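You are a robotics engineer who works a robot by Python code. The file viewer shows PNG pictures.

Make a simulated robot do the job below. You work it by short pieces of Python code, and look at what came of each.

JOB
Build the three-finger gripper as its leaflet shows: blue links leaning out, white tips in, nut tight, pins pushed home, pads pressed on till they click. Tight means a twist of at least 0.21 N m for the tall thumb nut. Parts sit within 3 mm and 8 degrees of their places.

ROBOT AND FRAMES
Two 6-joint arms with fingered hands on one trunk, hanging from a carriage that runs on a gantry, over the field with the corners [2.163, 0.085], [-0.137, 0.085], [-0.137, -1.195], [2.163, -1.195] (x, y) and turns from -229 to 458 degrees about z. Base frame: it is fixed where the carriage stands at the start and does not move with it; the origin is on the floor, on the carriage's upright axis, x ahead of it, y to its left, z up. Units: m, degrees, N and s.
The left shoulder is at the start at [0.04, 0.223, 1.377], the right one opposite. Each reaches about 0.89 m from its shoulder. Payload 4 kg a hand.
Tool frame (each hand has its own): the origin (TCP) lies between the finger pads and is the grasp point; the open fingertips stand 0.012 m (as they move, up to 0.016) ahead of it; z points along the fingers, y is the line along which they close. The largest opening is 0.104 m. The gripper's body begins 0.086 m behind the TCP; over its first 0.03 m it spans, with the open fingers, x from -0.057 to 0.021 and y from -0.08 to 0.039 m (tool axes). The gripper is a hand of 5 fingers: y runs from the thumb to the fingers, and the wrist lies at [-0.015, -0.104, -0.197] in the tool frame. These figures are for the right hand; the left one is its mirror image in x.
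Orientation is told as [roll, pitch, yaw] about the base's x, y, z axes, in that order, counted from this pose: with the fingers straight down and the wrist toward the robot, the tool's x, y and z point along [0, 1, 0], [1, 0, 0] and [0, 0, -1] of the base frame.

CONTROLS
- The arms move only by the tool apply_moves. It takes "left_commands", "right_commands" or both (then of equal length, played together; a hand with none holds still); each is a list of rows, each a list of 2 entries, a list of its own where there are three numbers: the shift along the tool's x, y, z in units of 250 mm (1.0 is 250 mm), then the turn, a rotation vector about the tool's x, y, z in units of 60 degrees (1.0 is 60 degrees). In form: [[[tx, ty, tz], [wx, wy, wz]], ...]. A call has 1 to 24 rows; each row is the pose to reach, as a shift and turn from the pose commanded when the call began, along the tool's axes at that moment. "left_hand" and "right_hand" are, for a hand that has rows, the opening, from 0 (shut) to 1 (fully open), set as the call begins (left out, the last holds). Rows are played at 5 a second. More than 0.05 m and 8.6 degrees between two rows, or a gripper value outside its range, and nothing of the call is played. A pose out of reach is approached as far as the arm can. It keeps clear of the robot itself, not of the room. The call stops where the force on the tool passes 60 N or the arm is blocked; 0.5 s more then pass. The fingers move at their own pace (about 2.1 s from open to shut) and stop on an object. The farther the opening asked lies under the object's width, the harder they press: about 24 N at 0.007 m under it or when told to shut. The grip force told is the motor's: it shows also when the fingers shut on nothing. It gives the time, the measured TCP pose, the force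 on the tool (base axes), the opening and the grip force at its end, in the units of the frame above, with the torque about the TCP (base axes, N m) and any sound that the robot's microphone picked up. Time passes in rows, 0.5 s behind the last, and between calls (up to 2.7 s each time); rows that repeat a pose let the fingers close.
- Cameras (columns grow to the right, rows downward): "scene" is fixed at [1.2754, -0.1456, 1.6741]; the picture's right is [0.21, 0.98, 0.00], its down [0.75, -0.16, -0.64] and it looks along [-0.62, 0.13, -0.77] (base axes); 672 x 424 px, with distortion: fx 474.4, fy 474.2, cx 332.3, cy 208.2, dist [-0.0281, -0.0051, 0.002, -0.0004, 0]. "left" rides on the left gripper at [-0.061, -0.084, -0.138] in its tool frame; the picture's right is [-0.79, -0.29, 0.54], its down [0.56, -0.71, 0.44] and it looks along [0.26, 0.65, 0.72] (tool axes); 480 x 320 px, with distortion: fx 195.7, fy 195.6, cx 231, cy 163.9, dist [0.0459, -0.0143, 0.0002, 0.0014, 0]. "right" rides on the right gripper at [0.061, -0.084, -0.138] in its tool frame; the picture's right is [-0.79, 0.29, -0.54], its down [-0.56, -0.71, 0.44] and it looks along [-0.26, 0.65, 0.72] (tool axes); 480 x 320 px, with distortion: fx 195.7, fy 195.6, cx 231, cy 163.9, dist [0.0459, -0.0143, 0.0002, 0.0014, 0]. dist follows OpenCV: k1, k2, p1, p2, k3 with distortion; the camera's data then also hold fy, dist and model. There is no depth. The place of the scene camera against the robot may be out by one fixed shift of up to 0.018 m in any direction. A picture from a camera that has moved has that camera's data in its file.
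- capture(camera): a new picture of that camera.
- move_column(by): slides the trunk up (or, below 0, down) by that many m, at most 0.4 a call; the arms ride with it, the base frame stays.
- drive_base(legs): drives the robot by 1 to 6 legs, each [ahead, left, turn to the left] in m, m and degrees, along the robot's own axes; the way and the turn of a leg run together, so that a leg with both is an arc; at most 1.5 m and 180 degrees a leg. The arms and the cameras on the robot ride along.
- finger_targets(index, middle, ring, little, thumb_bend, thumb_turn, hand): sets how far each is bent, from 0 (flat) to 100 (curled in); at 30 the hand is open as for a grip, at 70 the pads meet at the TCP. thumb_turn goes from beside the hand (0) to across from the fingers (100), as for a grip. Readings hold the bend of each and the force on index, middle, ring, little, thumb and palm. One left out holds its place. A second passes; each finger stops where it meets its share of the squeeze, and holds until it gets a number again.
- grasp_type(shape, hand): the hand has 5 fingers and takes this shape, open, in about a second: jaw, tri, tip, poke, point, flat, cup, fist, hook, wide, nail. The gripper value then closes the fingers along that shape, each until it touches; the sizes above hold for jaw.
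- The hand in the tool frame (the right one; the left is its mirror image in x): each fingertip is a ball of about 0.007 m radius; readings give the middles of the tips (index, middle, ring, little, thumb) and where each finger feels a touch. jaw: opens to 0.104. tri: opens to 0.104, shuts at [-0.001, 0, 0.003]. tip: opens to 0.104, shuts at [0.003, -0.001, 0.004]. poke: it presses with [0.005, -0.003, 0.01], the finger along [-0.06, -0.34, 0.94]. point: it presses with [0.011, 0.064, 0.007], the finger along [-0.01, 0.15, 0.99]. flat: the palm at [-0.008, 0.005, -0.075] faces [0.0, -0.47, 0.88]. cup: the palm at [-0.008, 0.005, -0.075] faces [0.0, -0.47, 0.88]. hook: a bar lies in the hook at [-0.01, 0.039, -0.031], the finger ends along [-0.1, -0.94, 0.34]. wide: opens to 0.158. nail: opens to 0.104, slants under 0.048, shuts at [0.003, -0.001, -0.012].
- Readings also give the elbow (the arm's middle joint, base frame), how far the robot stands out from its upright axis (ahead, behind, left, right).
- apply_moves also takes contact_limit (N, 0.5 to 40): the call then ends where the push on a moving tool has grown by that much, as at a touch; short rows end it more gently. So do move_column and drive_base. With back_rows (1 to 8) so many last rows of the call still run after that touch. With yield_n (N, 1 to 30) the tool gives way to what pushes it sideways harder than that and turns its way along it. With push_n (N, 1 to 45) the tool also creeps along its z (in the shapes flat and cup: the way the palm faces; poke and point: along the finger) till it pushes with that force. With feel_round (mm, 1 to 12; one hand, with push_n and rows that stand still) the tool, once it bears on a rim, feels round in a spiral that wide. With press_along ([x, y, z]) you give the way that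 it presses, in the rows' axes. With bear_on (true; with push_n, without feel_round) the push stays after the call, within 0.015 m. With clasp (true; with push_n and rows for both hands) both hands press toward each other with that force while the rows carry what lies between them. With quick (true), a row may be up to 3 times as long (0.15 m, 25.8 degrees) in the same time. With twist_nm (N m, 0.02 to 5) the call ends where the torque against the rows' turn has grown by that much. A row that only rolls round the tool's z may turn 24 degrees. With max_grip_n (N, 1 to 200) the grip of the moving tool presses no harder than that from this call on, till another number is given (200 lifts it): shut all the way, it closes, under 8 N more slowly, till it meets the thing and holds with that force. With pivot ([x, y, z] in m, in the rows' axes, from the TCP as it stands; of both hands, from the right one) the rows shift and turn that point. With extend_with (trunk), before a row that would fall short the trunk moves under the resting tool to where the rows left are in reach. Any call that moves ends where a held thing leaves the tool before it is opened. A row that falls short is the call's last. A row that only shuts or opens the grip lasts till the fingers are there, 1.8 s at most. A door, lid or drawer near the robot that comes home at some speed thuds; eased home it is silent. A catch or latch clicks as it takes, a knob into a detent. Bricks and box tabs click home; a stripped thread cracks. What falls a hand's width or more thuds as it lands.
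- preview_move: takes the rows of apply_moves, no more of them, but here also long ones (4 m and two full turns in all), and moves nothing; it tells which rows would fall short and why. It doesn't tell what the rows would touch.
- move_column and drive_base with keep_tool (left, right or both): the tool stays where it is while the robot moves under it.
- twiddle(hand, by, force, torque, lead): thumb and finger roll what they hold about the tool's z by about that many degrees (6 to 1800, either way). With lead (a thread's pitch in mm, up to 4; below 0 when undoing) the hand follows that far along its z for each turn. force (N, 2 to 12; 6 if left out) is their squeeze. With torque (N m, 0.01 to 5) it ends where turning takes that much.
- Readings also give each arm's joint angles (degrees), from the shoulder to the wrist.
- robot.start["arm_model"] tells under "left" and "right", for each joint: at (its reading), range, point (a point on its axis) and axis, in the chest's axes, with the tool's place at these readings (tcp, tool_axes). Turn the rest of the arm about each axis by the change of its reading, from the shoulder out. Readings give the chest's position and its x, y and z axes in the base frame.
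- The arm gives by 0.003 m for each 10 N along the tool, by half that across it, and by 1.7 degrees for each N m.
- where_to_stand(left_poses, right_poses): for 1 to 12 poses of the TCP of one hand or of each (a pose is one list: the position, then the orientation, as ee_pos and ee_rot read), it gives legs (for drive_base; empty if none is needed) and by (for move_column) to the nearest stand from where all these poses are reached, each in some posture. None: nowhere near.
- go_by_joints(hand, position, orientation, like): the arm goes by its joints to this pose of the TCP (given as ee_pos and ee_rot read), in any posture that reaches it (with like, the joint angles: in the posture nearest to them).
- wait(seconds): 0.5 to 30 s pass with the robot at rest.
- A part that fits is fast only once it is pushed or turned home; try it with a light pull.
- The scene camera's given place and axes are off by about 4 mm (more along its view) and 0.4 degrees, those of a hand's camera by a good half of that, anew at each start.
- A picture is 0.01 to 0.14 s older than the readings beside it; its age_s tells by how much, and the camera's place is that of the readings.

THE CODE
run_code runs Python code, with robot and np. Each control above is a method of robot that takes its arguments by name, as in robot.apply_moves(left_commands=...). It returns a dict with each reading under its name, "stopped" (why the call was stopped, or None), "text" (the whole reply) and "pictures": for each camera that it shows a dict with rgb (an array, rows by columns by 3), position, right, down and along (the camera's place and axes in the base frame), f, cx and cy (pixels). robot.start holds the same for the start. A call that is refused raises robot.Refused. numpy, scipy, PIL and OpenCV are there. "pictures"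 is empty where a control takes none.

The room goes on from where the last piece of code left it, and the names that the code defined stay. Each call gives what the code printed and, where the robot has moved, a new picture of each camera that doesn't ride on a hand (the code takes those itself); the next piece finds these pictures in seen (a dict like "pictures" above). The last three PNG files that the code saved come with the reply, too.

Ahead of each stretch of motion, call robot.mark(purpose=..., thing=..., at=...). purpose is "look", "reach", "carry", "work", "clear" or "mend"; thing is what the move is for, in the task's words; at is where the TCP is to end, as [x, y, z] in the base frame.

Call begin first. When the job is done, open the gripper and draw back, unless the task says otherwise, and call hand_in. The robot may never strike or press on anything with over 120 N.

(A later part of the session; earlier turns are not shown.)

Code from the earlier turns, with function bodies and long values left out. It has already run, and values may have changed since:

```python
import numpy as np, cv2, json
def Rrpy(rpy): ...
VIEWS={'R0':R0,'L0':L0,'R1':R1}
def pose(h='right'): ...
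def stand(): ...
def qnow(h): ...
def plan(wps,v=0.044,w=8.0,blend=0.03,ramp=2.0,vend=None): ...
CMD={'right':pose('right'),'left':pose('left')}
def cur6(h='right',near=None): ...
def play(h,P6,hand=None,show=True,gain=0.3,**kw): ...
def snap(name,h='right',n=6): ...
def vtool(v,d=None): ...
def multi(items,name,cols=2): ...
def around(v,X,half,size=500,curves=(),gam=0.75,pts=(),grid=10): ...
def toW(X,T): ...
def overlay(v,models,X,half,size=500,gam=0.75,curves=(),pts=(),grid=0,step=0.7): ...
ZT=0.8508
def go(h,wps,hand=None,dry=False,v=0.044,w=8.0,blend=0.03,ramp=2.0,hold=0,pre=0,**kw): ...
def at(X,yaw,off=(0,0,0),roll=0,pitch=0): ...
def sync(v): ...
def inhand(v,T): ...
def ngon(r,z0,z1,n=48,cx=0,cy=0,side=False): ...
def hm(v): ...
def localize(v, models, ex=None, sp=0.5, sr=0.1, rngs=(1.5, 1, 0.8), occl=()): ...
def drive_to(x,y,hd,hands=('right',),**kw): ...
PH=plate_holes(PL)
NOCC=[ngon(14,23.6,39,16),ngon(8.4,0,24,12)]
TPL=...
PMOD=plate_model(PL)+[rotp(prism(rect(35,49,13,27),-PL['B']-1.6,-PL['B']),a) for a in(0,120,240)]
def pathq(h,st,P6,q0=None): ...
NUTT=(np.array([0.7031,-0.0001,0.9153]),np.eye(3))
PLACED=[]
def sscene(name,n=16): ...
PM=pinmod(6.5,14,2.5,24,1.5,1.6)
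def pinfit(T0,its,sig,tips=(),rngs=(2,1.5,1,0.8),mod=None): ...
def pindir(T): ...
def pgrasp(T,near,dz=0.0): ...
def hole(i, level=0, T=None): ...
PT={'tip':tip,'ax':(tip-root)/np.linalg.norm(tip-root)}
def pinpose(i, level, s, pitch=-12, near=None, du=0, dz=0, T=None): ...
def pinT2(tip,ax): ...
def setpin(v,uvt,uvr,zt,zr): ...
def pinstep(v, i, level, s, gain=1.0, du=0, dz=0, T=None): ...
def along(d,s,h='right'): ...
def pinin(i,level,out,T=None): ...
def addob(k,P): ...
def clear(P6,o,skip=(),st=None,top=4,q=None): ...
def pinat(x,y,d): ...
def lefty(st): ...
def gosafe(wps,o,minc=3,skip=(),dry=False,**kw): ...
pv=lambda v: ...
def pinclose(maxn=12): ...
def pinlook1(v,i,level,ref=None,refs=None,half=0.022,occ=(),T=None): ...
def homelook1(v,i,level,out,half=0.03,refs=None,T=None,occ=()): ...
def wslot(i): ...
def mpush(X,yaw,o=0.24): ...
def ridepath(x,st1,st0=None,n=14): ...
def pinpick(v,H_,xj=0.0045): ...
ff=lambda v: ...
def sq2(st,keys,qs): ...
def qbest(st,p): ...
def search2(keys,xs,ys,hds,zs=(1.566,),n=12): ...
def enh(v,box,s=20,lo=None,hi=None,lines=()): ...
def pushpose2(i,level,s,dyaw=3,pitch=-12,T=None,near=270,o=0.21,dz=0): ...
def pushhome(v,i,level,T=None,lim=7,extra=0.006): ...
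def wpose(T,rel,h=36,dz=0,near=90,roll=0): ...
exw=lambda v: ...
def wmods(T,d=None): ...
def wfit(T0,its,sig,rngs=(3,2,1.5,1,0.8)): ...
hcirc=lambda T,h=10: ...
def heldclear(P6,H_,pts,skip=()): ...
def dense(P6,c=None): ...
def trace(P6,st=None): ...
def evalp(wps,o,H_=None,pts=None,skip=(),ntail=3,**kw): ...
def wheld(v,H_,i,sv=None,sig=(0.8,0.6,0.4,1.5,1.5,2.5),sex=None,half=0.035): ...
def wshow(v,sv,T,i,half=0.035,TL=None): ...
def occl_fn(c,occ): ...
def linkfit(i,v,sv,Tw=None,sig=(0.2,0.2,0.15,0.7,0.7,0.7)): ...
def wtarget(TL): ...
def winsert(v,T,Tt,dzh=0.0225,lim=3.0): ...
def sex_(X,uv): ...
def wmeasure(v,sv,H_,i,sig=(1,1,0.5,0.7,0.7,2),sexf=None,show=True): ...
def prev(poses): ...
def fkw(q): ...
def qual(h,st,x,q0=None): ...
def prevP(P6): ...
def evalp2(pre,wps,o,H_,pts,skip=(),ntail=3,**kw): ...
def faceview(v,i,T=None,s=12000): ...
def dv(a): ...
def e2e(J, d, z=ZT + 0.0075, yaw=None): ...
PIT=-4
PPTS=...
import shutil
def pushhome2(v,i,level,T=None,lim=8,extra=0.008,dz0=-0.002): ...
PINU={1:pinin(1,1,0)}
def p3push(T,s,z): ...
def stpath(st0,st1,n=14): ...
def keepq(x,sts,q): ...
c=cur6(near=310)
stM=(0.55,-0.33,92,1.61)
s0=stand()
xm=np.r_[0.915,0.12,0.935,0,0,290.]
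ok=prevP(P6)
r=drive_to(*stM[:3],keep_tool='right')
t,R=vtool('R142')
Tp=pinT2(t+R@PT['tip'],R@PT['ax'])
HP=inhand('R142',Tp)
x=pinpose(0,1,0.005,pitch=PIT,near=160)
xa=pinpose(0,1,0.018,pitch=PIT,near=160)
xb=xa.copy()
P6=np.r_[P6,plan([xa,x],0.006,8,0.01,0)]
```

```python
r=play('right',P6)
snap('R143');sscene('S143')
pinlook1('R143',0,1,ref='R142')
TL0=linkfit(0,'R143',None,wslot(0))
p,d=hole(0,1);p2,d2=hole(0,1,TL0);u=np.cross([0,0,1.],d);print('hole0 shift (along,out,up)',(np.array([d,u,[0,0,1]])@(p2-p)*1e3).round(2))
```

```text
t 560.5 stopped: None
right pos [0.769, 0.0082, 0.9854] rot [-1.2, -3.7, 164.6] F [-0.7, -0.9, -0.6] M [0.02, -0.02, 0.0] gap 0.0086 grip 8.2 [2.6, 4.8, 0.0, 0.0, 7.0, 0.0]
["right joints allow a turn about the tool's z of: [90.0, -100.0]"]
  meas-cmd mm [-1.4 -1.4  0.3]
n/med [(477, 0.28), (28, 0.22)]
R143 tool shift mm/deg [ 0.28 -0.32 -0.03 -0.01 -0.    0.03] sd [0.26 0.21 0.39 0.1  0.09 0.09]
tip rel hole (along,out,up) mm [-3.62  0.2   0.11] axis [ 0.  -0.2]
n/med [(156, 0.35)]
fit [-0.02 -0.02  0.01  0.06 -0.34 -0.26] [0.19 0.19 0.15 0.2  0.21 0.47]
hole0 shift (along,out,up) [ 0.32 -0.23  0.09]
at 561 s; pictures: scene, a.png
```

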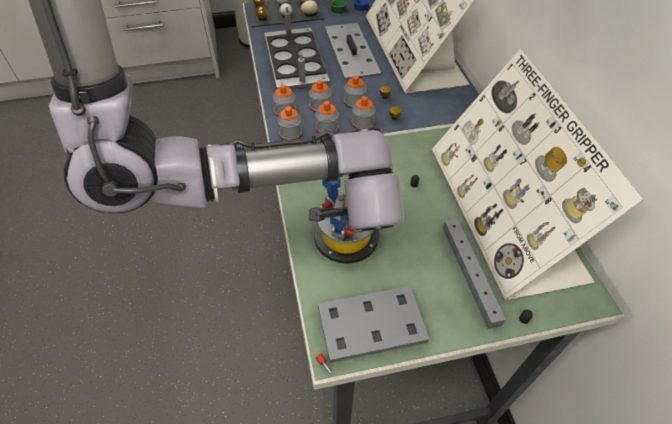

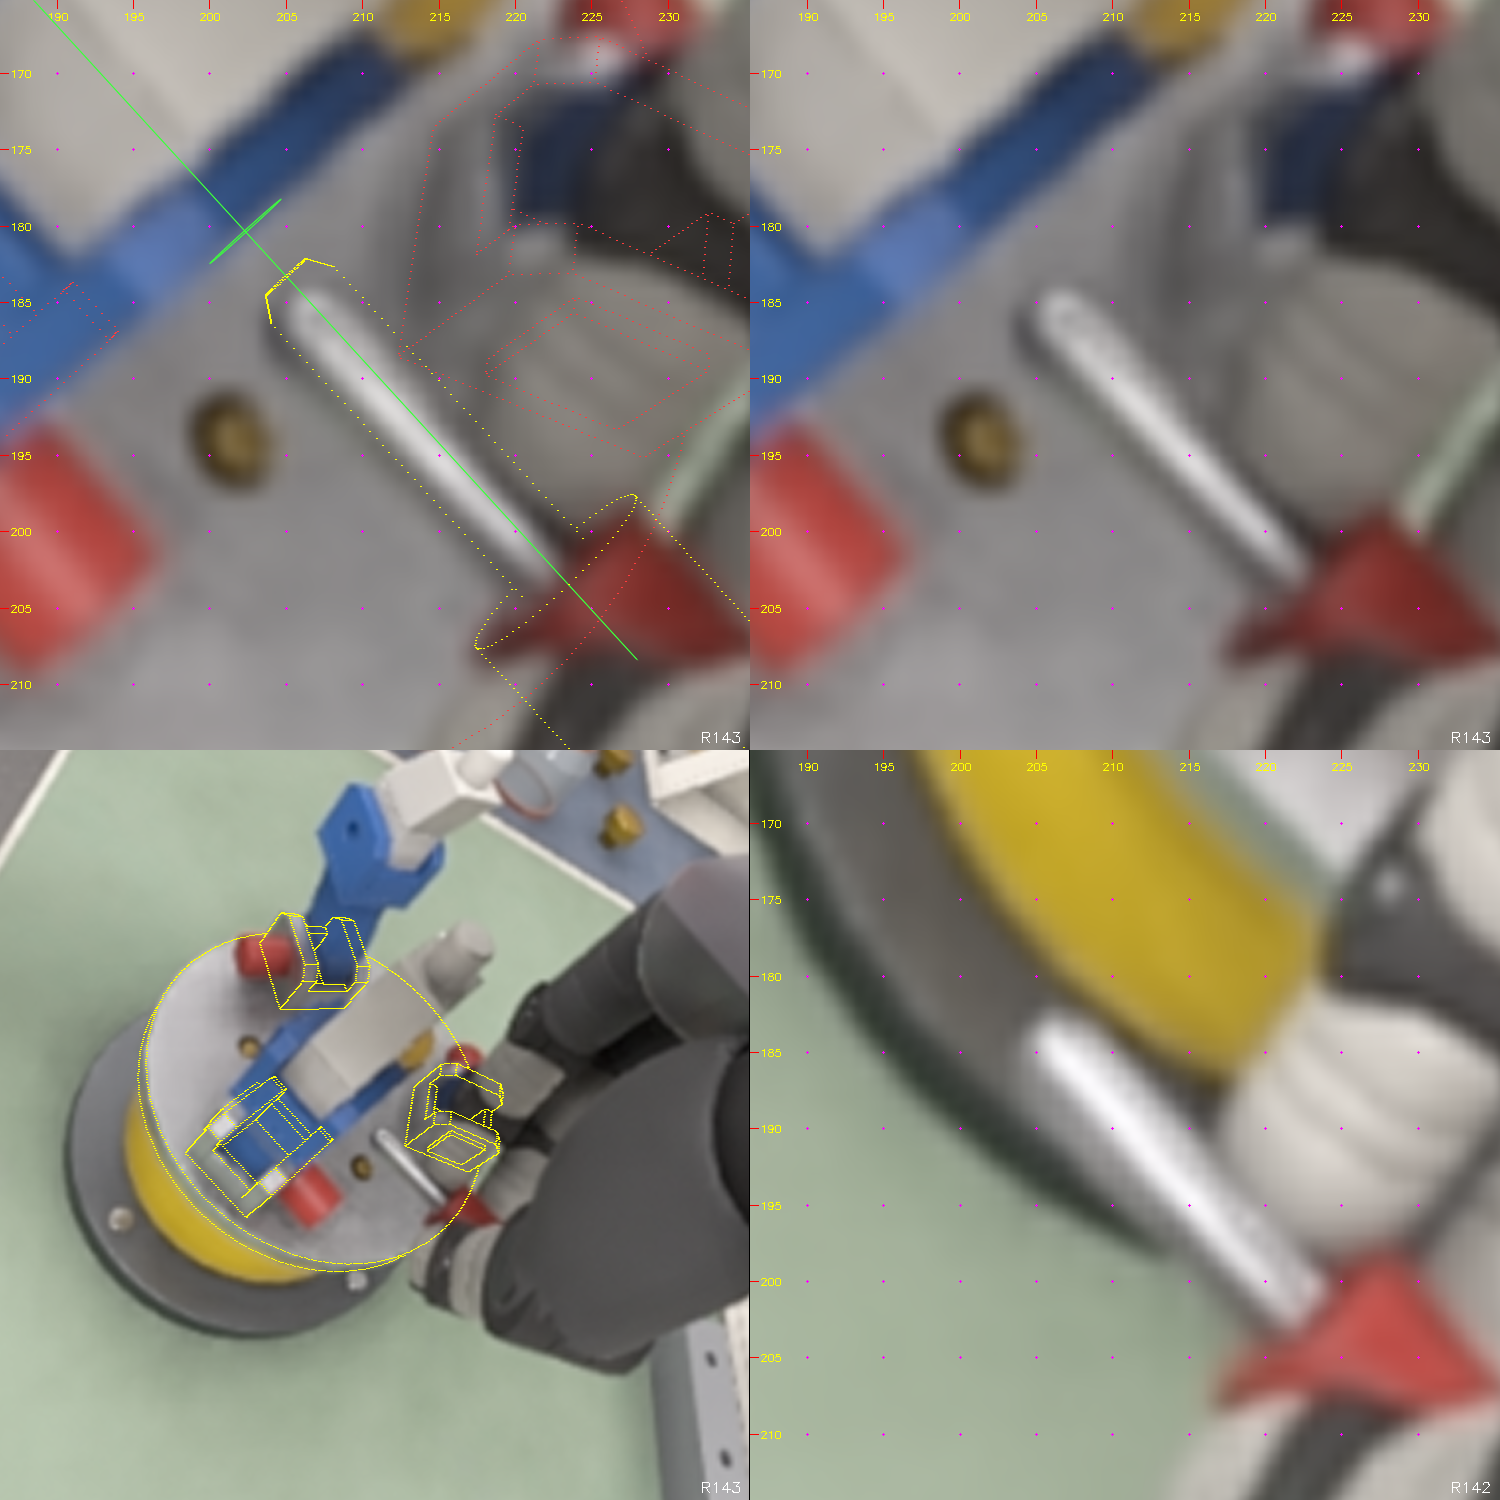

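```python
setpin('R143',(204.8,184.1),(222.0,202.5),0.0055,0.0055)
robot.mark(purpose='work',thing='upper pin',at=[float(x_) for x_ in pinpose(0,1,-0.009,pitch=PIT,near=160)[:3]])
sync('R143');print(cur6(),pinstep('R143',0,1,0.002,.85,du=-0.00015))
r=go('right',[pinstep('R143',0,1,0.002,.85,du=-0.00015),pinstep('R143',0,1,-0.010,.85,du=-0.00015)],v=0.002,ramp=0,blend=0.0003,contact_limit=2)
snap('R144');pinlook1('R144',0,1,ref='R143')
```

```text
tip [25.88  8.35  5.5 ] root [3.72 1.76 5.5 ] len 23.12
[ 7.69807918e-01  8.29258968e-03  9.85318717e-01 -1.18004458e+00
 -3.82224556e+00  1.64578111e+02] [ 7.67958449e-01  7.00764133e-03  9.85265286e-01 -1.18004458e+00
 -3.82224556e+00  1.64578111e+02]
rows 8 ik err 0.0mm margin 34 maxdq 0 elbow z 1.27 qend [-13.  11.  97.  51. -73. -80.]
t 562.4 stopped: None
right pos [0.7609, -0.003, 0.985] rot [-1.2, -3.7, 164.6] F [0.4, 0.7, 0.4] M [0.02, 0.02, -0.03] gap 0.0086 grip 8.1 [2.9, 4.7, 0.0, 0.0, 6.9, 0.0]
["right joints allow a turn about the tool's z of: [80.0, -100.0]"]
  meas-cmd mm [-0.6  0.1 -0.3]
n/med [(412, 0.27), (32, 0.2)]
R144 tool shift mm/deg [ 0.68  0.13 -0.09  0.01 -0.02 -0.  ] sd [0.26 0.21 0.4  0.1  0.09 0.09]
tip rel hole (along,out,up) mm [ 9.68 -0.07  0.08] axis [ 0.6 -0.2]
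at 562 s; pictures: scene, a.png
```

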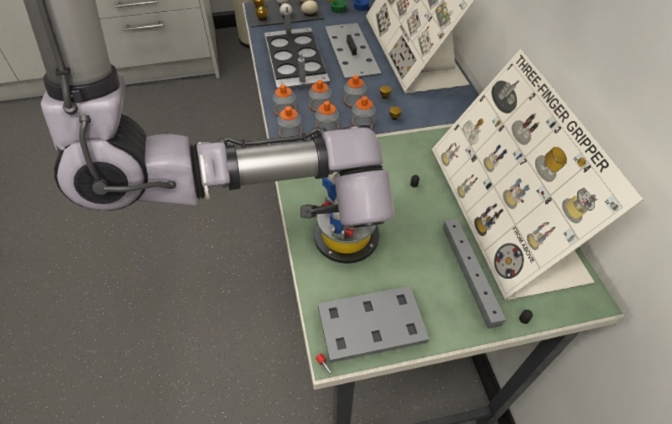

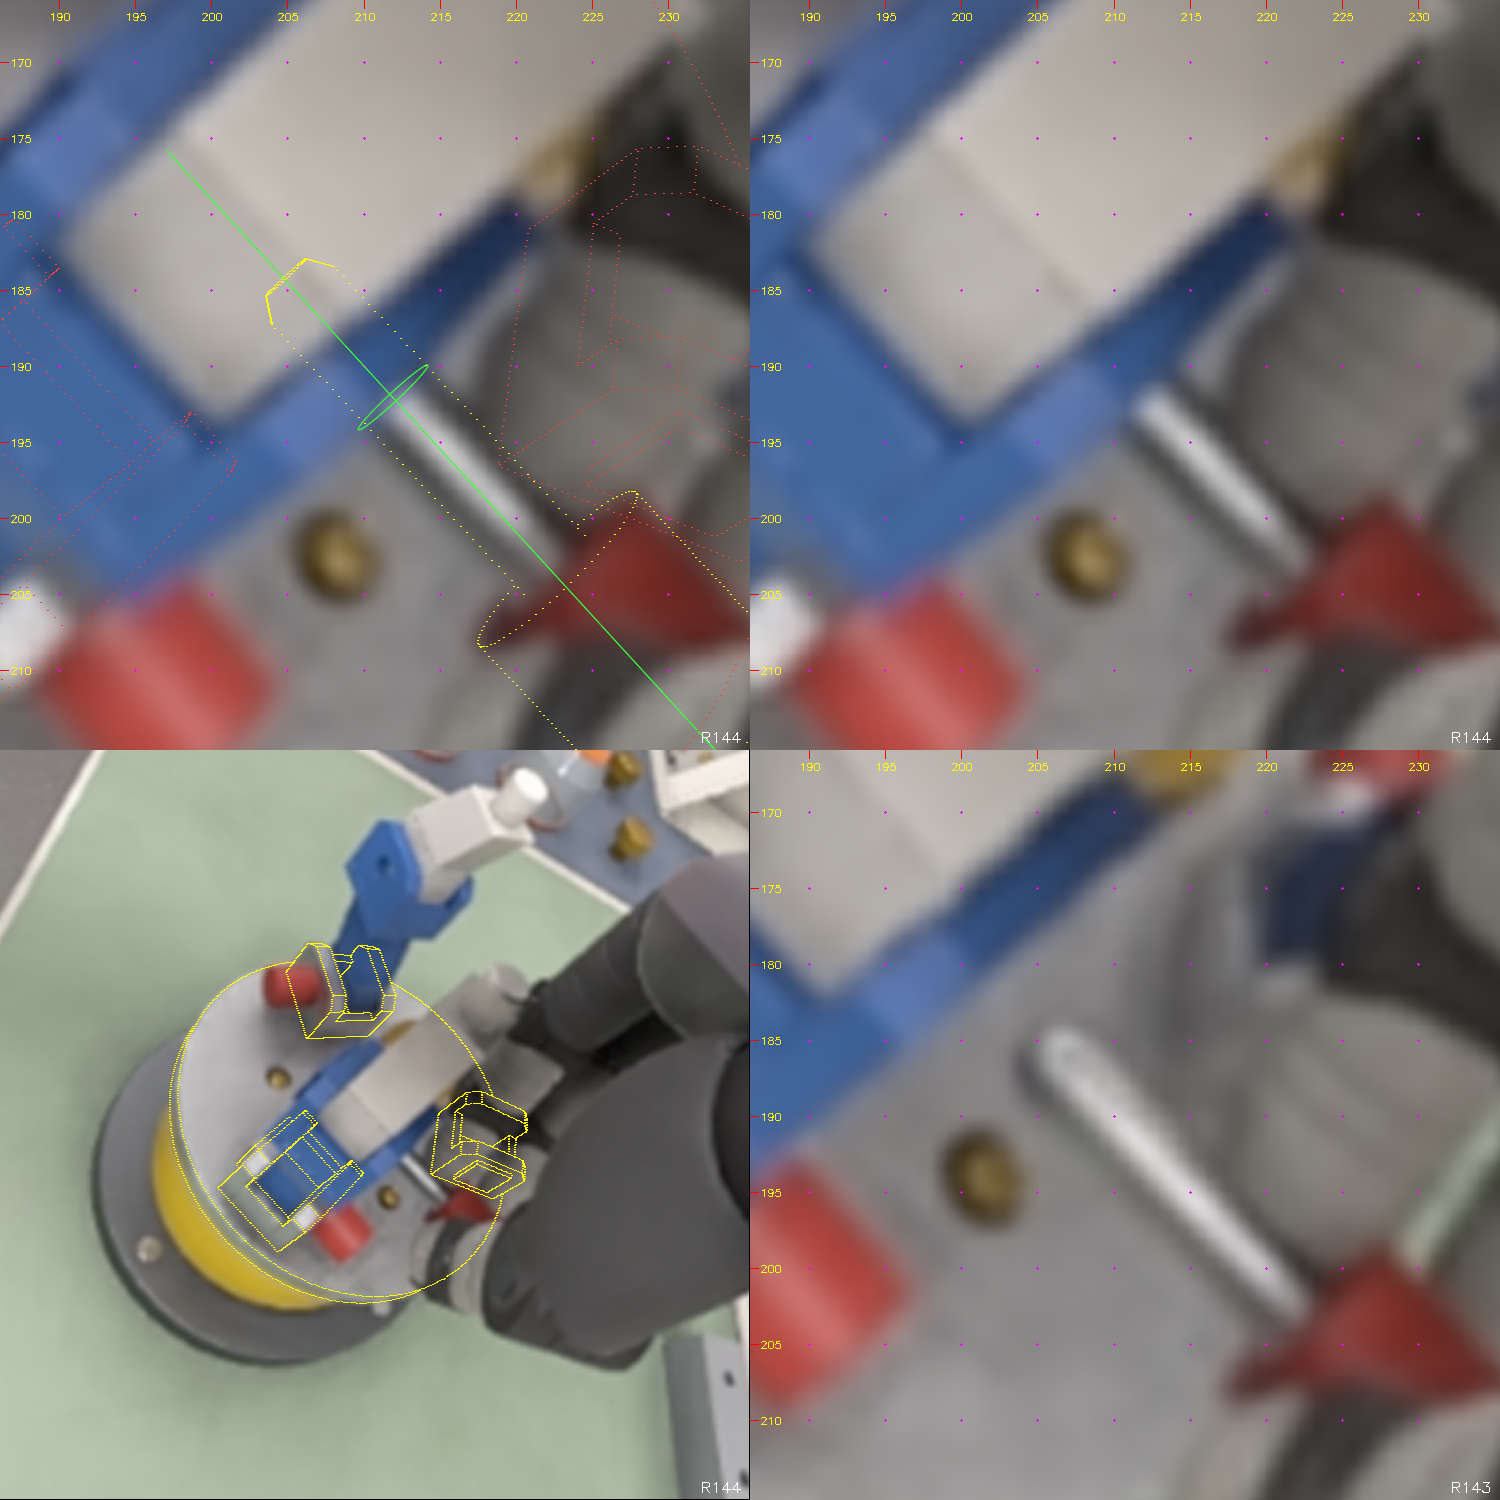

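```python
p,d=hole(0,1);sync('R144')
rel=[along(d,-s) for s in (0.0,0.0015,0.003,0.005)]
w1=along(d,-0.033);w2=pushpose2(0,1,0.040,near=160,dz=-0.002,pitch=PIT)
P6=np.r_[rel,plan([rel[-1],w1,w2],0.012,4,0.004,1.0)]
print(clear(dense(P6[3:]),0.21))
r=play('right',P6,hand=0.21)
snap('R145');homelook1('R145',0,1,0.0145)
```

```text
[('link0', np.float64(2.8), 'index', 0), ('wslot0', np.float64(2.8), 'index', 0), ('wslot1', np.float64(10.4), 'middle', 0), ('link1', np.float64(22.1), 'middle', 2)]
t 565.8 stopped: None
right pos [0.7921, 0.0144, 0.9808] rot [-0.1, -4.0, 150.1] F [0.5, 0.3, 0.2] M [0.0, 0.02, 0.02] gap 0.0228 grip 0.0 [0.0, 0.1, 0.0, 0.1, 0.0, 0.0]
["right joints allow a turn about the tool's z of: [100.0, -110.0]"]
  meas-cmd mm [-0.2  0.9  0.4]
n/med [(594, 0.19), (32, 0.19)]
R145 tool shift mm/deg [ 0.3  -0.2  -0.05 -0.   -0.    0.02] sd [0.24 0.21 0.37 0.1  0.09 0.09]
index rel hole [-40.1  -1.7  -2. ]
at 566 s; pictures: scene, a.png
```

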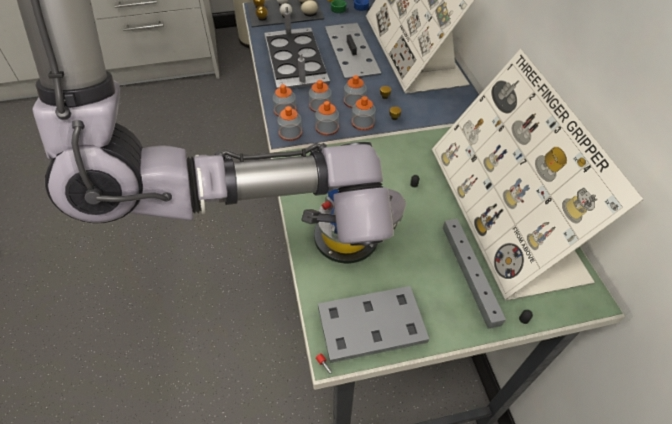

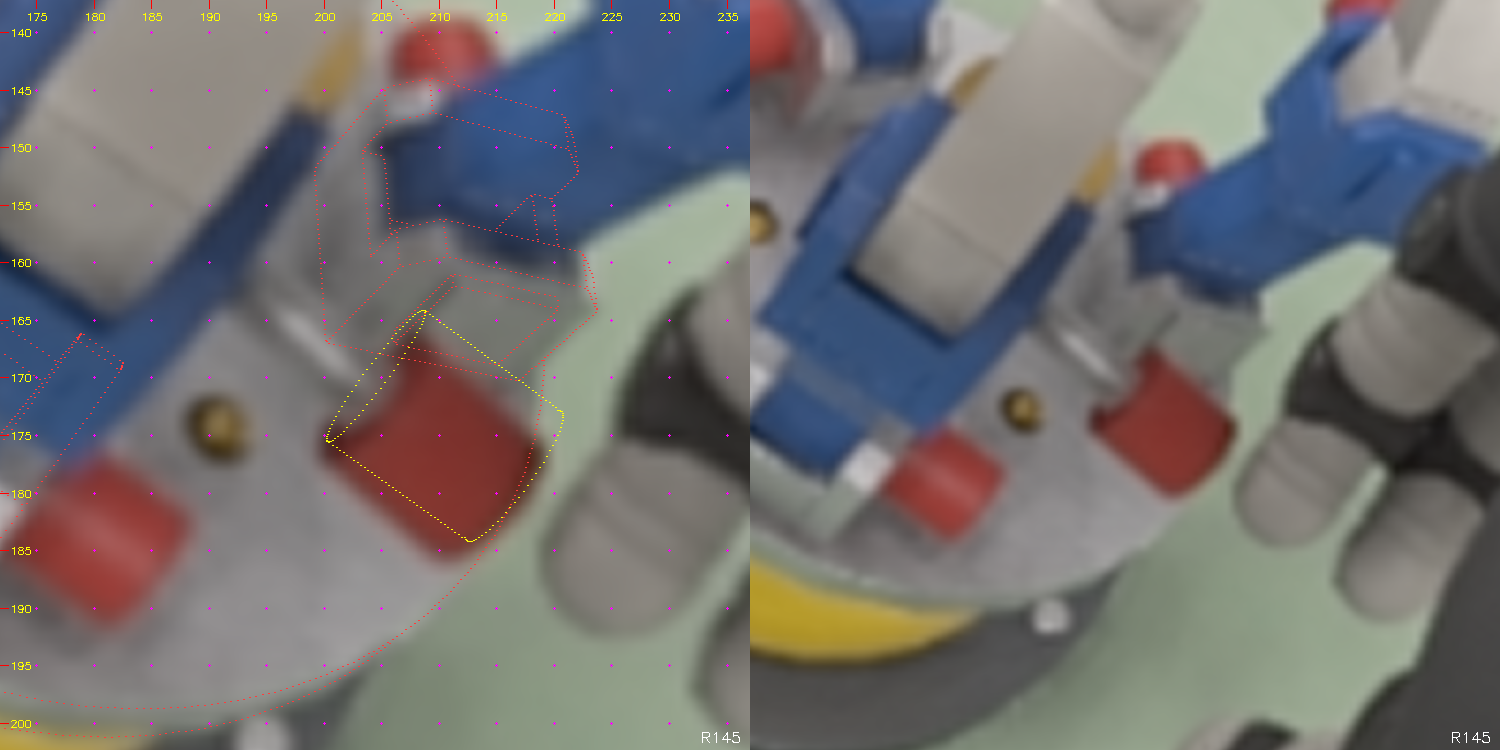

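```python
r=pushhome2('R145',0,1)
snap('R146');homelook1('R146',0,1,0.0)
```

```text
lateral fix [ 1.4 -0.9  2. ] al 0.04014516983380317
rows 10 ik err 0.0mm margin 36 maxdq 0 elbow z 1.28 qend [-18.  13. 100.  51. -63. -69.]
t 568.3 stopped: None
right pos [0.7796, -0.006, 0.9828] rot [-0.4, -4.0, 150.1] F [3.4, 5.1, -1.4] M [-0.02, -0.01, -0.16] gap 0.0226 grip 0.1 [6.8, 0.0, 0.1, 0.1, 0.0, 0.0]
["right joints allow a turn about the tool's z of: [80.0, -110.0]"]
  meas-cmd mm [0.4 3.6 0. ]
n/med [(438, 0.31), (16, 0.46)]
R146 tool shift mm/deg [ 0.76  0.56 -0.07  0.02 -0.03 -0.03] sd [0.27 0.24 0.4  0.1  0.09 0.09]
index rel hole [-17.1   2.2   1.3]
at 568 s; pictures: scene, a.png
```

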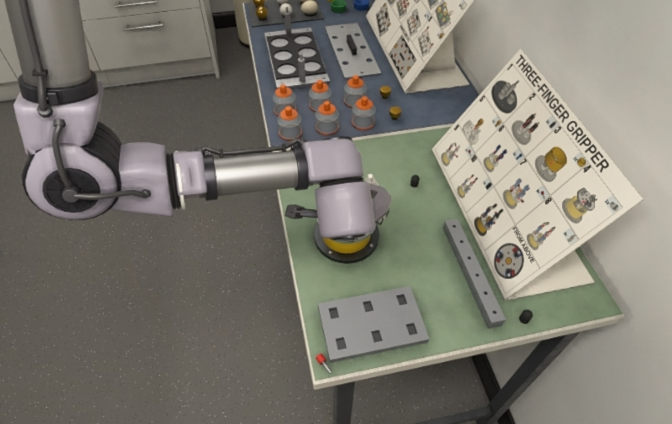

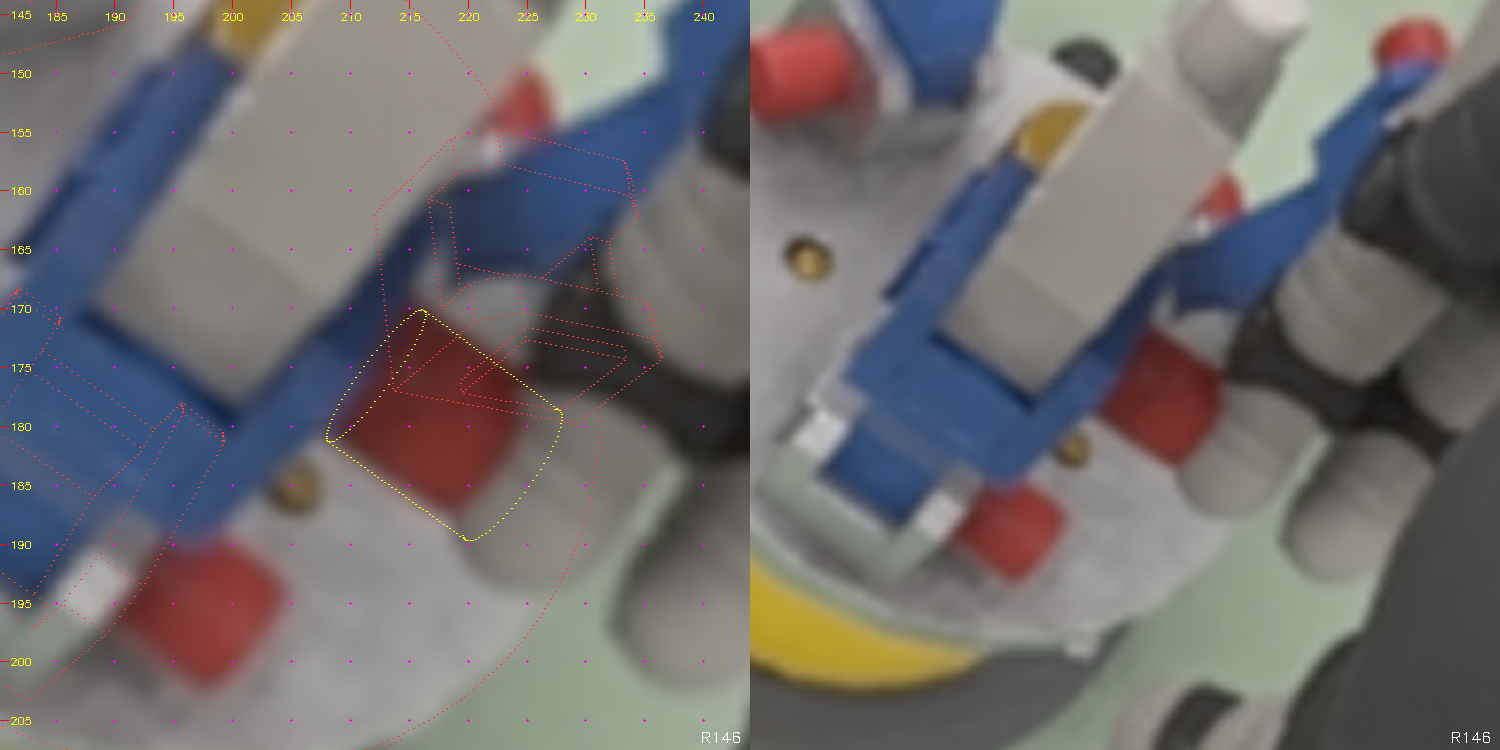

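```python
PINU[0]=pinin(0,1,0);addob('pinU0',toW(PPTS,PINU[0]));PLACED.append(([ngon(7,-14,0,8)],PINU[0]))
sync('R146');p,d=hole(0,1);u=np.cross([0,0,1.],d)
w1=along(d,-0.014);w1[5]=cur6(near=150)[5];w2=w1.copy();w2[:3]+=u*0.035-d*0.003+[0,0,0.008]
T2=pinat(962.8,-102.3,24)
ge=at(np.r_[T2[0][:2],ZT+0.0105]+dv(24)*0.003,24,(-0.0011,0,0.004),pitch=1.0);hov=ge.copy();hov[2]+=0.019
w3=hov.copy();w3[2]+=0.03;w3[:2]+=[-0.012,0.008];w3[5]+=8
print(clear(ge,0.40),clear(ge,0.14))
P6=np.r_[plan([cur6(near=150),w1,w2],0.015,8,0.005,1.0)];P6b=plan([w2,w3,hov],0.044,8,0.02,2)
print(clear(dense(np.r_[P6,P6b]),0.4,st=stand()),pathq('right',stand(),np.r_[P6,P6b],qnow('right')));prevP(np.r_[P6,P6b])
q=qnow('right')
for y in np.r_[P6,P6b,[ge]]: s,q,_=qual('right',stand(),y,q)
print(s,q.round());qe=q
for ps in (40,55,70,85,134):
    a=at([0.905,-0.04,ZT+0.0215],ps,(-0.0012,0.0095,0.004),pitch=1.0);b=pgrasp(pinat(905+17*np.cos(np.radians(ps)),-40+17*np.sin(np.radians(ps)),ps),ps-90,0.014);cc=np.r_[0.80,-0.08,0.96,0,0,44]
    print(ps,pathq('right',stand(),plan([ge,a]),qe),pathq('right',stand(),plan([ge,a,b],blend=0.001),qe),pathq('right',stand(),plan([ge,a,b,cc],blend=0.001),qe))
```

```text
[('table', np.float64(8.3), 'middle', 0), ('tray', np.float64(15.1), 'thumb', 0), ('link0', np.float64(93.1), 'cam', 0), ('wslot0', np.float64(94.3), 'cam', 0)] [('tray', np.float64(4.9), 'index', 0), ('table', np.float64(8.2), 'middle', 0), ('link0', np.float64(93.1), 'cam', 0), ('wslot0', np.float64(94.3), 'cam', 0)]
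[('pinU0', np.float64(1.8), 'index', 0), ('link0', np.float64(14.1), 'index', 0), ('wslot0', np.float64(15.2), 'index', 0), ('tray', np.float64(20.5), 'thumb', 88)] (8, 16)
preview: every row is in reach
22.583800798697446 [-21.   8.  61. -46. -38. 108.]
40 (19, 5) (10, 6) (-5, 7)
55 (8, 7) (10, 8) (-5, 8)
70 (0, 12) (1, 14) (-5, 14)
85 (-2, 26) (-3, 28) (-5, 28)
134 (-7, 37) (-6, 35) (-6, 35)
at 568 s; pictures: scene
```

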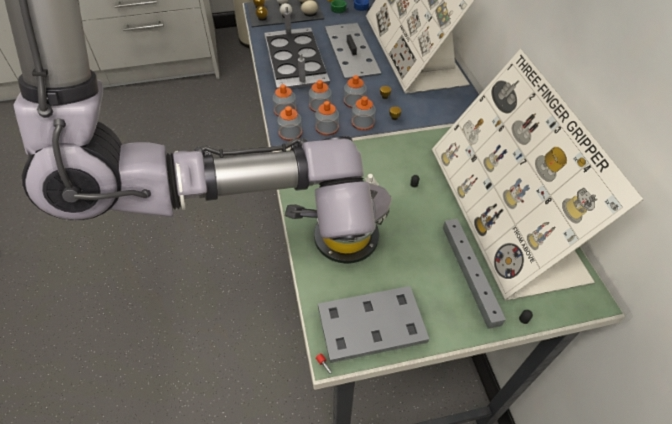

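```python
robot.mark(purpose='clear',thing='upper pin',at=[float(x_) for x_ in w2[:3]])
r=play('right',P6)
snap('R147');homelook1('R147',0,1,0.0,half=0.035);shutil.copy('a.png','b.png')
robot.mark(purpose='reach',thing='pin',at=[float(x_) for x_ in hov[:3]])
r=play('right',plan([w2,w3,hov],0.04,6.5,0.02,2),hand=0.42)
snap('R148');sscene('S148')
T2=pinfit(T2,[('R148',1,hm('R148'))],(2,2,.1,.3,.3,4),mod=PM);print(T2[0]*1e3,pindir(T2))
multi([overlay('R148',[(PM,T2)],T2[0],0.04,750),around('R148',T2[0],0.07,750,grid=0)],'a.png',2)
```

```text
t 569.7 stopped: None
right pos [0.8177, -0.0153, 0.9901] rot [-0.2, -4.1, 150.3] F [0.1, 0.7, -0.5] M [0.03, 0.01, 0.0] gap 0.022 grip 0.1 [0.0, 0.1, 0.1, 0.1, 0.0, 0.0]
["right joints allow a turn about the tool's z of: [110.0, -90.0]"]
  meas-cmd mm [-1.7 -3.8 -0.8]
n/med [(559, 0.21), (32, 0.2)]
R147 tool shift mm/deg [ 0.07 -0.34 -0.05 -0.02  0.    0.04] sd [0.29 0.26 0.39 0.1  0.09 0.09]
index rel hole [-30.6  37.6   8.5]
t 574.6 stopped: None
right pos [0.9646, -0.1014, 0.8852] rot [0.3, 0.7, 24.1] F [1.0, -0.4, -0.4] M [-0.02, -0.01, 0.02] gap 0.0418 grip 0.1 [0.0, 0.0, 0.1, 0.1, 0.0, 0.0]
["right joints allow a turn about the tool's z of: [110.0, -250.0]"]
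  meas-cmd mm [-0.6 -1.4  0.9]
n/med [(62, 0.18)]
fit [-1.55  1.37 -0.   -0.    0.01  0.85] [0.21 0.19 0.1  0.3  0.3  0.91]
[ 961.25401742 -100.92941393  857.29854685] (np.float64(24.848202531718123), np.float64(-0.005934577651658585))
at 575 s; pictures: scene, b.png, a.png
```

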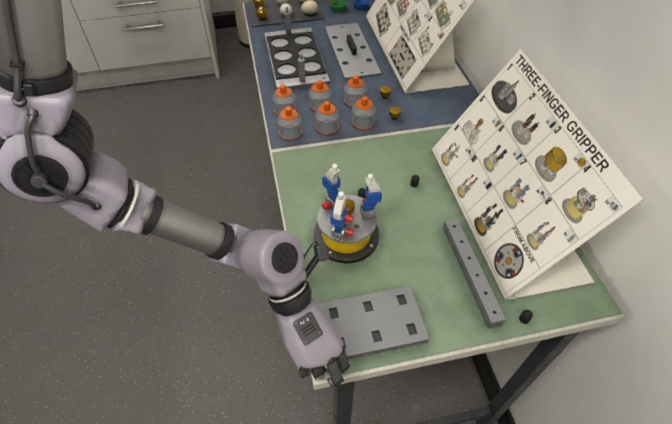

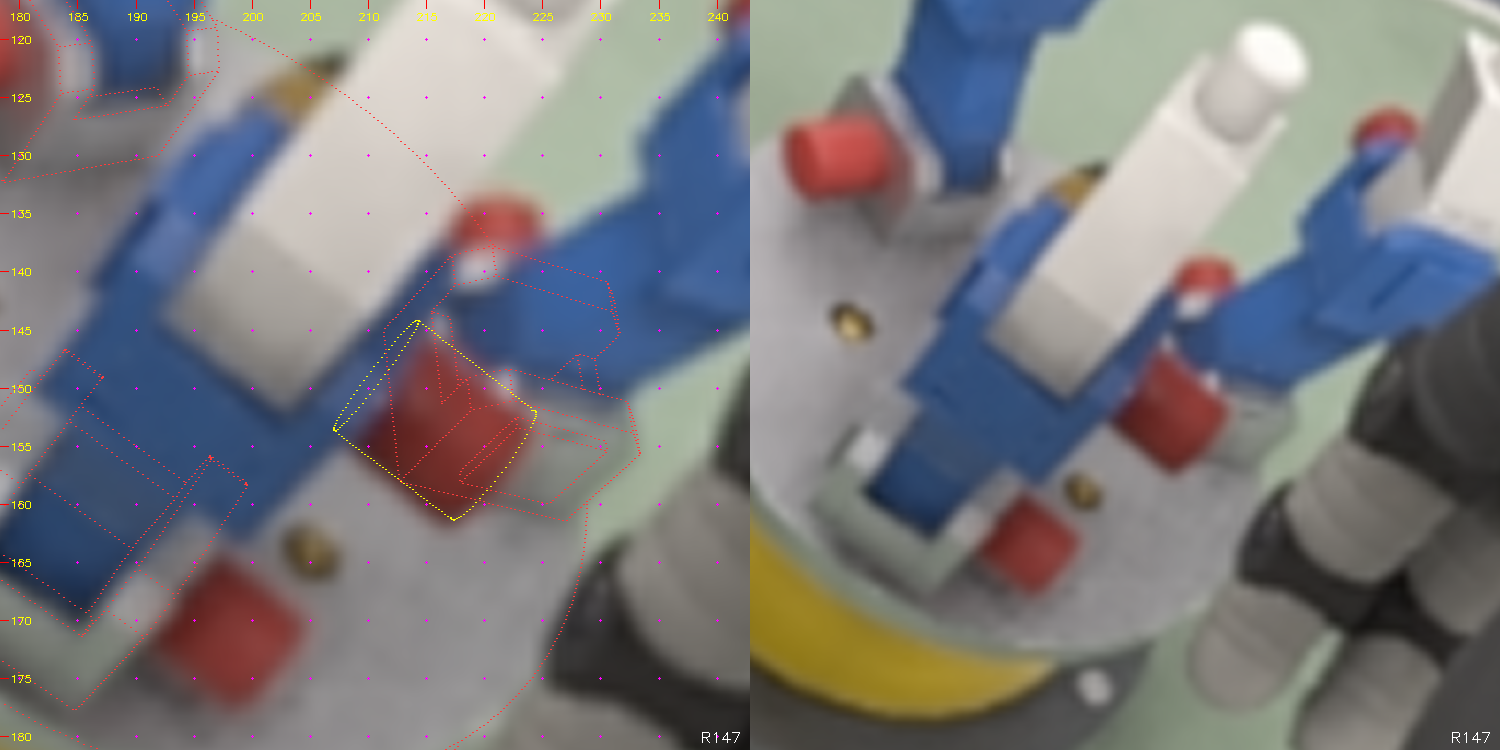

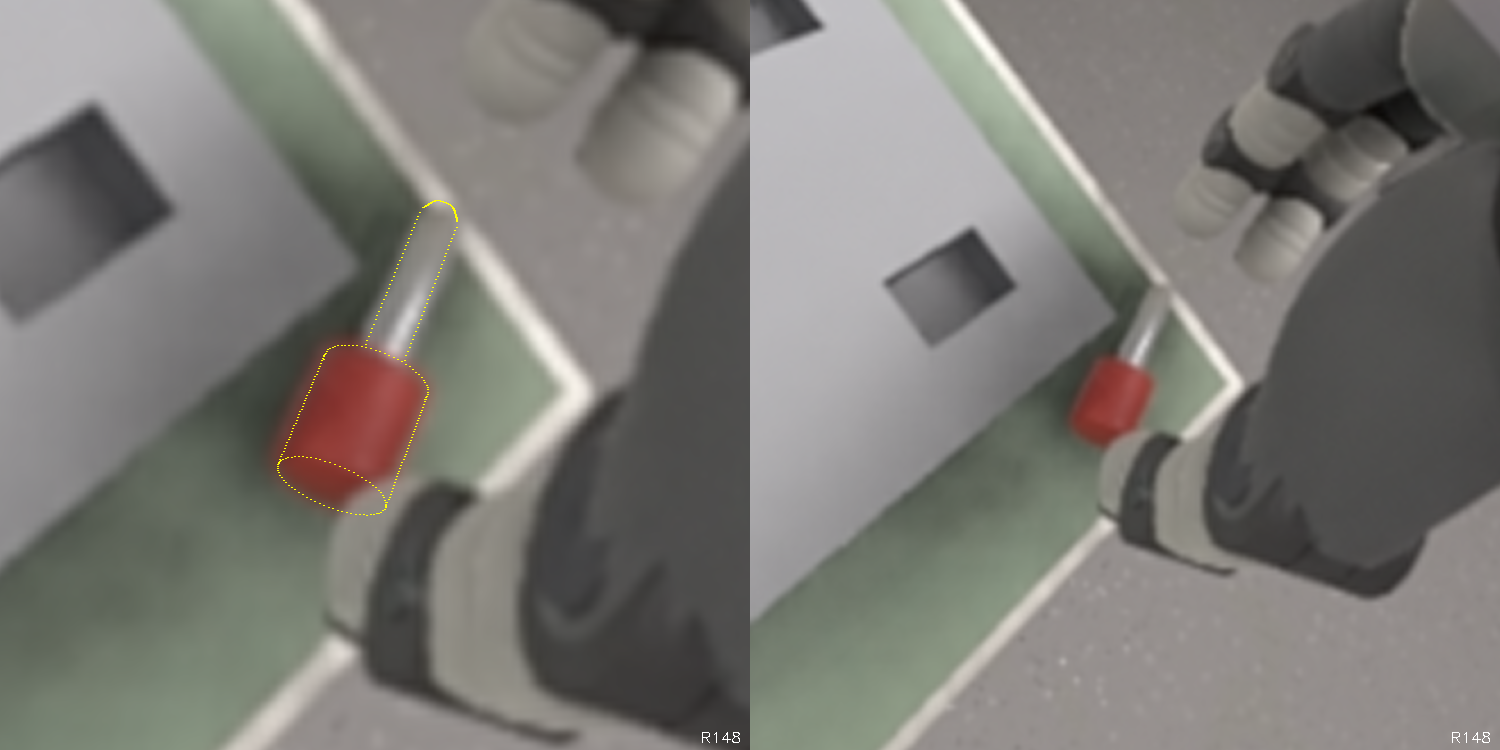

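```python
d2=pindir(T2)[0]-0.5
g=at(np.r_[T2[0][:2],ZT+0.0105]+dv(d2)*0.0045,d2,(-0.0011,0,0.004),pitch=1.0)
robot.mark(purpose='reach',thing='pin',at=[float(x) for x in g[:3]])
sync('R148')
r=go('right',[g],v=0.006,ramp=1,contact_limit=4)
snap('R149')
T2b=pinfit(T2,[('R149',1,hm('R149'))],(1,1,.1,.3,.3,2),mod=PM)
H_=inhand('R149',T2b);print(H_[0]*1e3,H_[1][:,2]);print(np.array(VIEWS['R149']['tips'])[[0,1,4]]*1e3)
multi([overlay('R149',[(PM,T2b)],T2[0],0.04,750),around('R149',T2[0],0.04,750,grid=0)],'a.png',2)
```

```text
rows 5 ik err 0.1mm margin 31 maxdq 2 elbow z 1.28 qend [-20.   8.  61. -46. -37. 107.]
t 575.9 stopped: None
right pos [0.9644, -0.0998, 0.8651] rot [0.2, 0.7, 24.2] F [0.1, 0.3, 0.6] M [0.01, 0.01, 0.02] gap 0.0418 grip 0.0 [0.0, 0.0, 0.0, 0.0, 0.0, 0.0]
["right joints allow a turn about the tool's z of: [110.0, -30.0]"]
  meas-cmd mm [-0.6 -1.8 -0.2]
n/med [(63, 0.17)]
fit [ 0.21  0.09  0.    0.01 -0.02 -1.88] [0.22 0.14 0.1  0.3  0.29 0.65]
[-0.27032288 -3.42285484  8.23861135] [-0.02198107  0.99964446 -0.01509254]
[[  7.2  28.6   4.5]
 [-10.2  28.9   4.4]
 [  0.1 -29.3   3.1]]
at 576 s; pictures: scene, a.png
```

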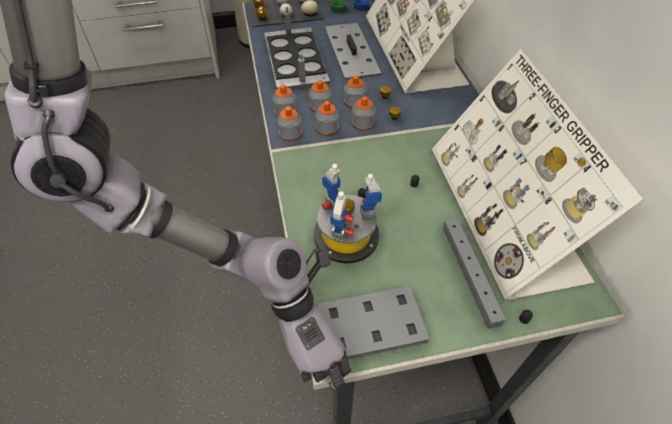

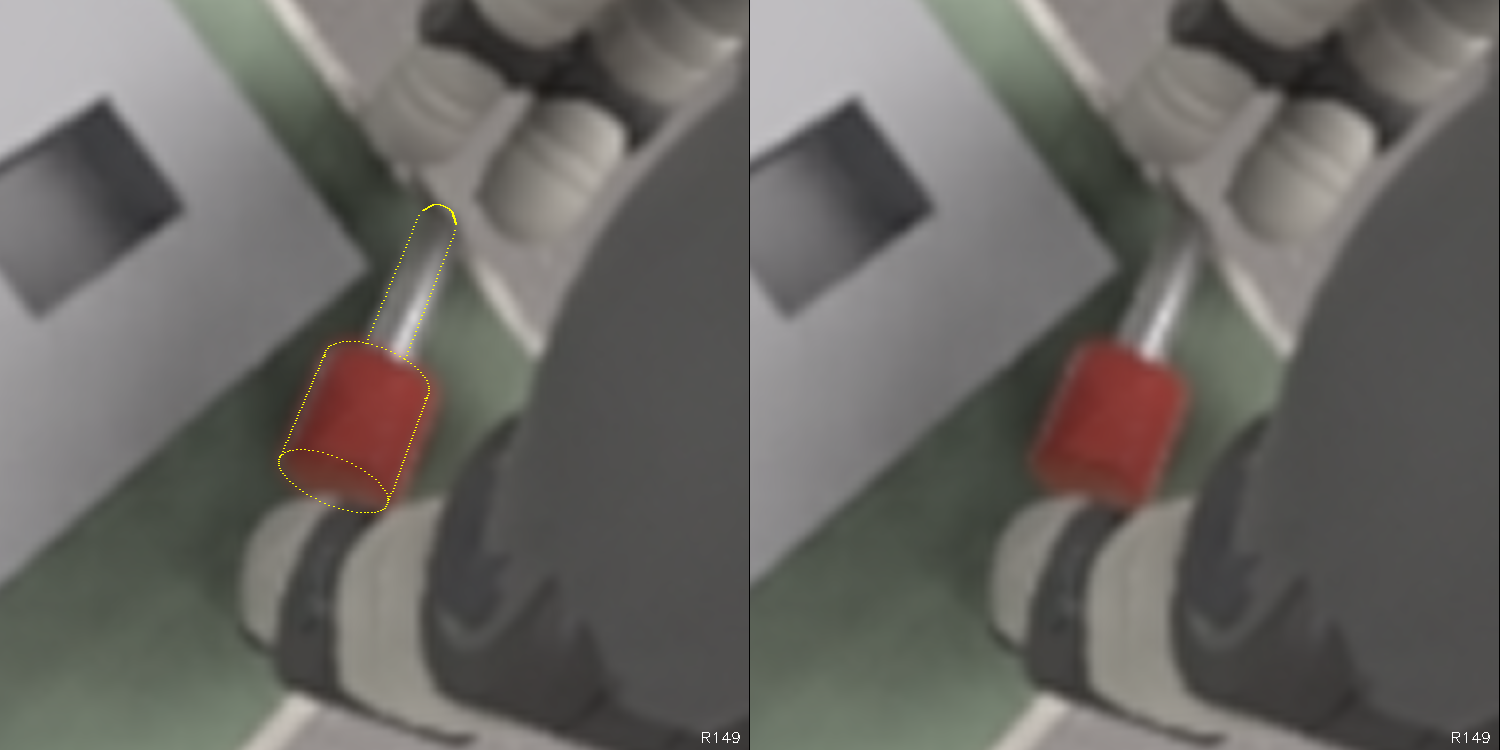

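```python
sync('R149');c=cur6(near=24);c[4]=0.3;c[:3]+=Rrpy(c[3:])@np.array([0.0004,0.0005,0])
r=play('right',[c]*4,push_n=3)
r=play('right',[cur6(near=24)]*8,hand=0.0,push_n=2,max_grip_n=6);print(np.array(r['right_fingertips'])[[0,1,4]]*1e3)
snap('R150');t,R=vtool('R150')
T0=pinT2(t+R@np.array([-0.0012,0.033,0.004]),R[:,1])
multi([overlay('R150',[(PM,T0)],t,0.035,750),around('R150',t,0.035,750,grid=0)],'a.png',2)
```

```text
t 577.0 stopped: None
right pos [0.9648, -0.0981, 0.8611] rot [0.0, 0.4, 24.2] F [-0.1, 0.4, 3.6] M [-0.05, 0.13, 0.01] gap 0.0423 grip 0.0 [0.0, 0.1, 0.0, 0.0, 3.2, 0.0]
["right joints allow a turn about the tool's z of: [110.0, -30.0]"]
t 579.1 stopped: None
right pos [0.9639, -0.0974, 0.8632] rot [0.0, 0.5, 24.2] F [-1.2, -0.6, 3.1] M [-0.01, 0.05, 0.02] gap 0.0162 grip 4.1 [0.0, 0.0, 0.0, 0.1, 2.9, 0.0]
["right joints allow a turn about the tool's z of: [110.0, -30.0]"]
[[ 7.5 28.   3.8]
 [-9.9 23.7  3.6]
 [-0.4 -9.   4.2]]
at 579 s; pictures: scene, a.png
```

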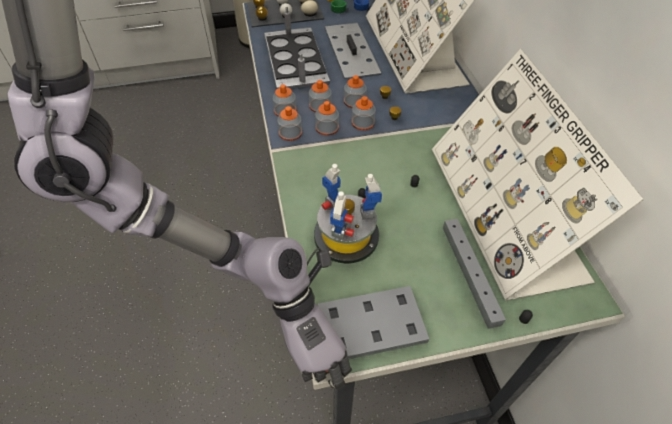

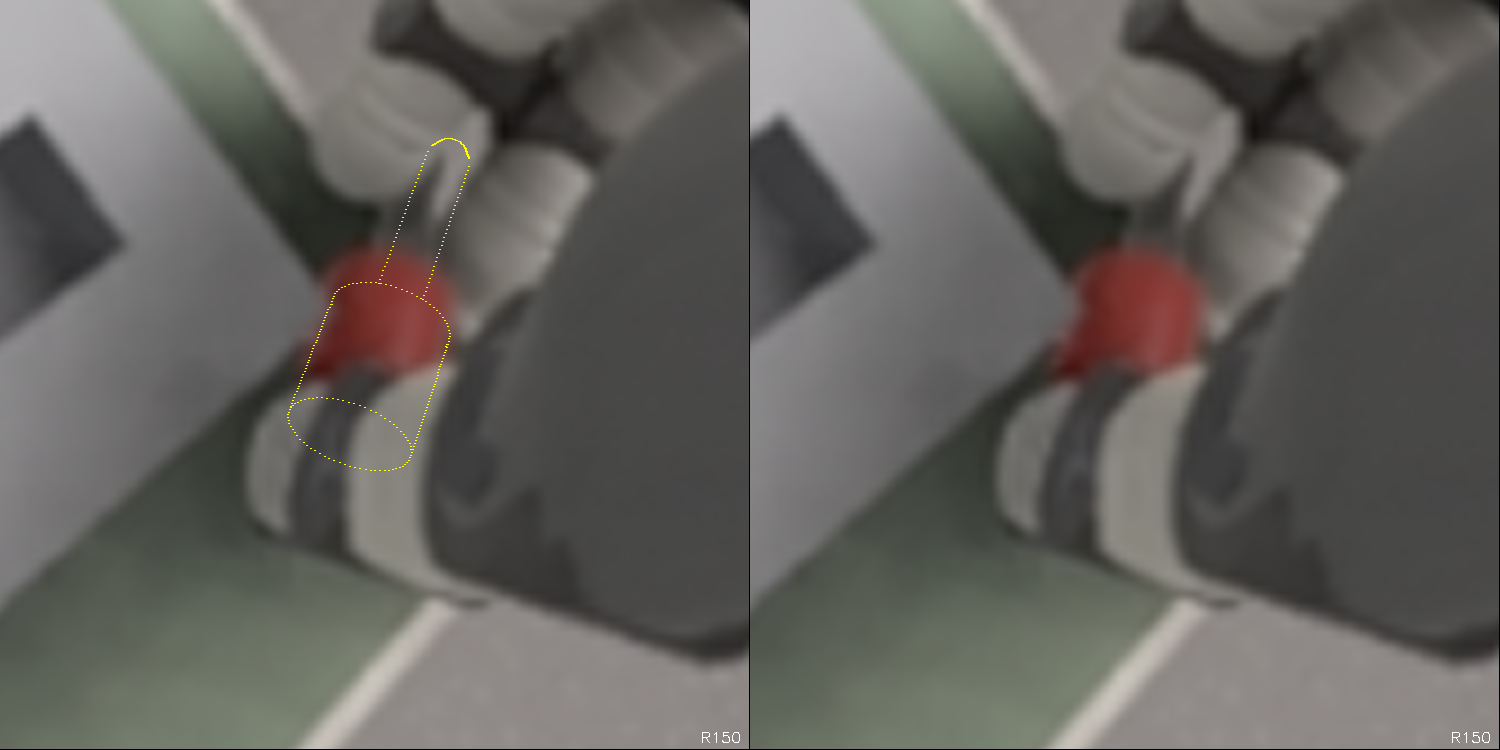

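```python
sync('R150')
r=play('right',[cur6(near=24)]*5,hand=0.0,max_grip_n=7,gain=0);print(np.array(r['right_fingertips'])[[0,1,4]]*1e3, r['right_bend'])
snap('R151');t,R=vtool('R151')
T0=pinT2(t+R@np.array([-0.0012,0.036,0.005]),R[:,1])
multi([overlay('R151',[(PM,T0)],t,0.035,750),around('R151',t,0.035,750,grid=0)],'a.png',2)
```

```text
t 580.2 stopped: None
right pos [0.9633, -0.0975, 0.8629] rot [-0.1, 0.4, 24.2] F [-0.7, -0.2, 0.0] M [0.0, 0.01, -0.04] gap 0.0137 grip 4.9 [1.3, 2.8, 0.0, 0.0, 3.5, 0.0]
["right joints allow a turn about the tool's z of: [110.0, -30.0]"]
  meas-cmd mm [-0.7 -0.3 -0.4]
[[ 8.4 23.   4.2]
 [-9.3 20.1  3.8]
 [ 0.  -3.4  1.9]] [57.0, 60.0, 100.0, 100.0, 73.0, 100.0]
at 580 s; pictures: scene, a.png
```

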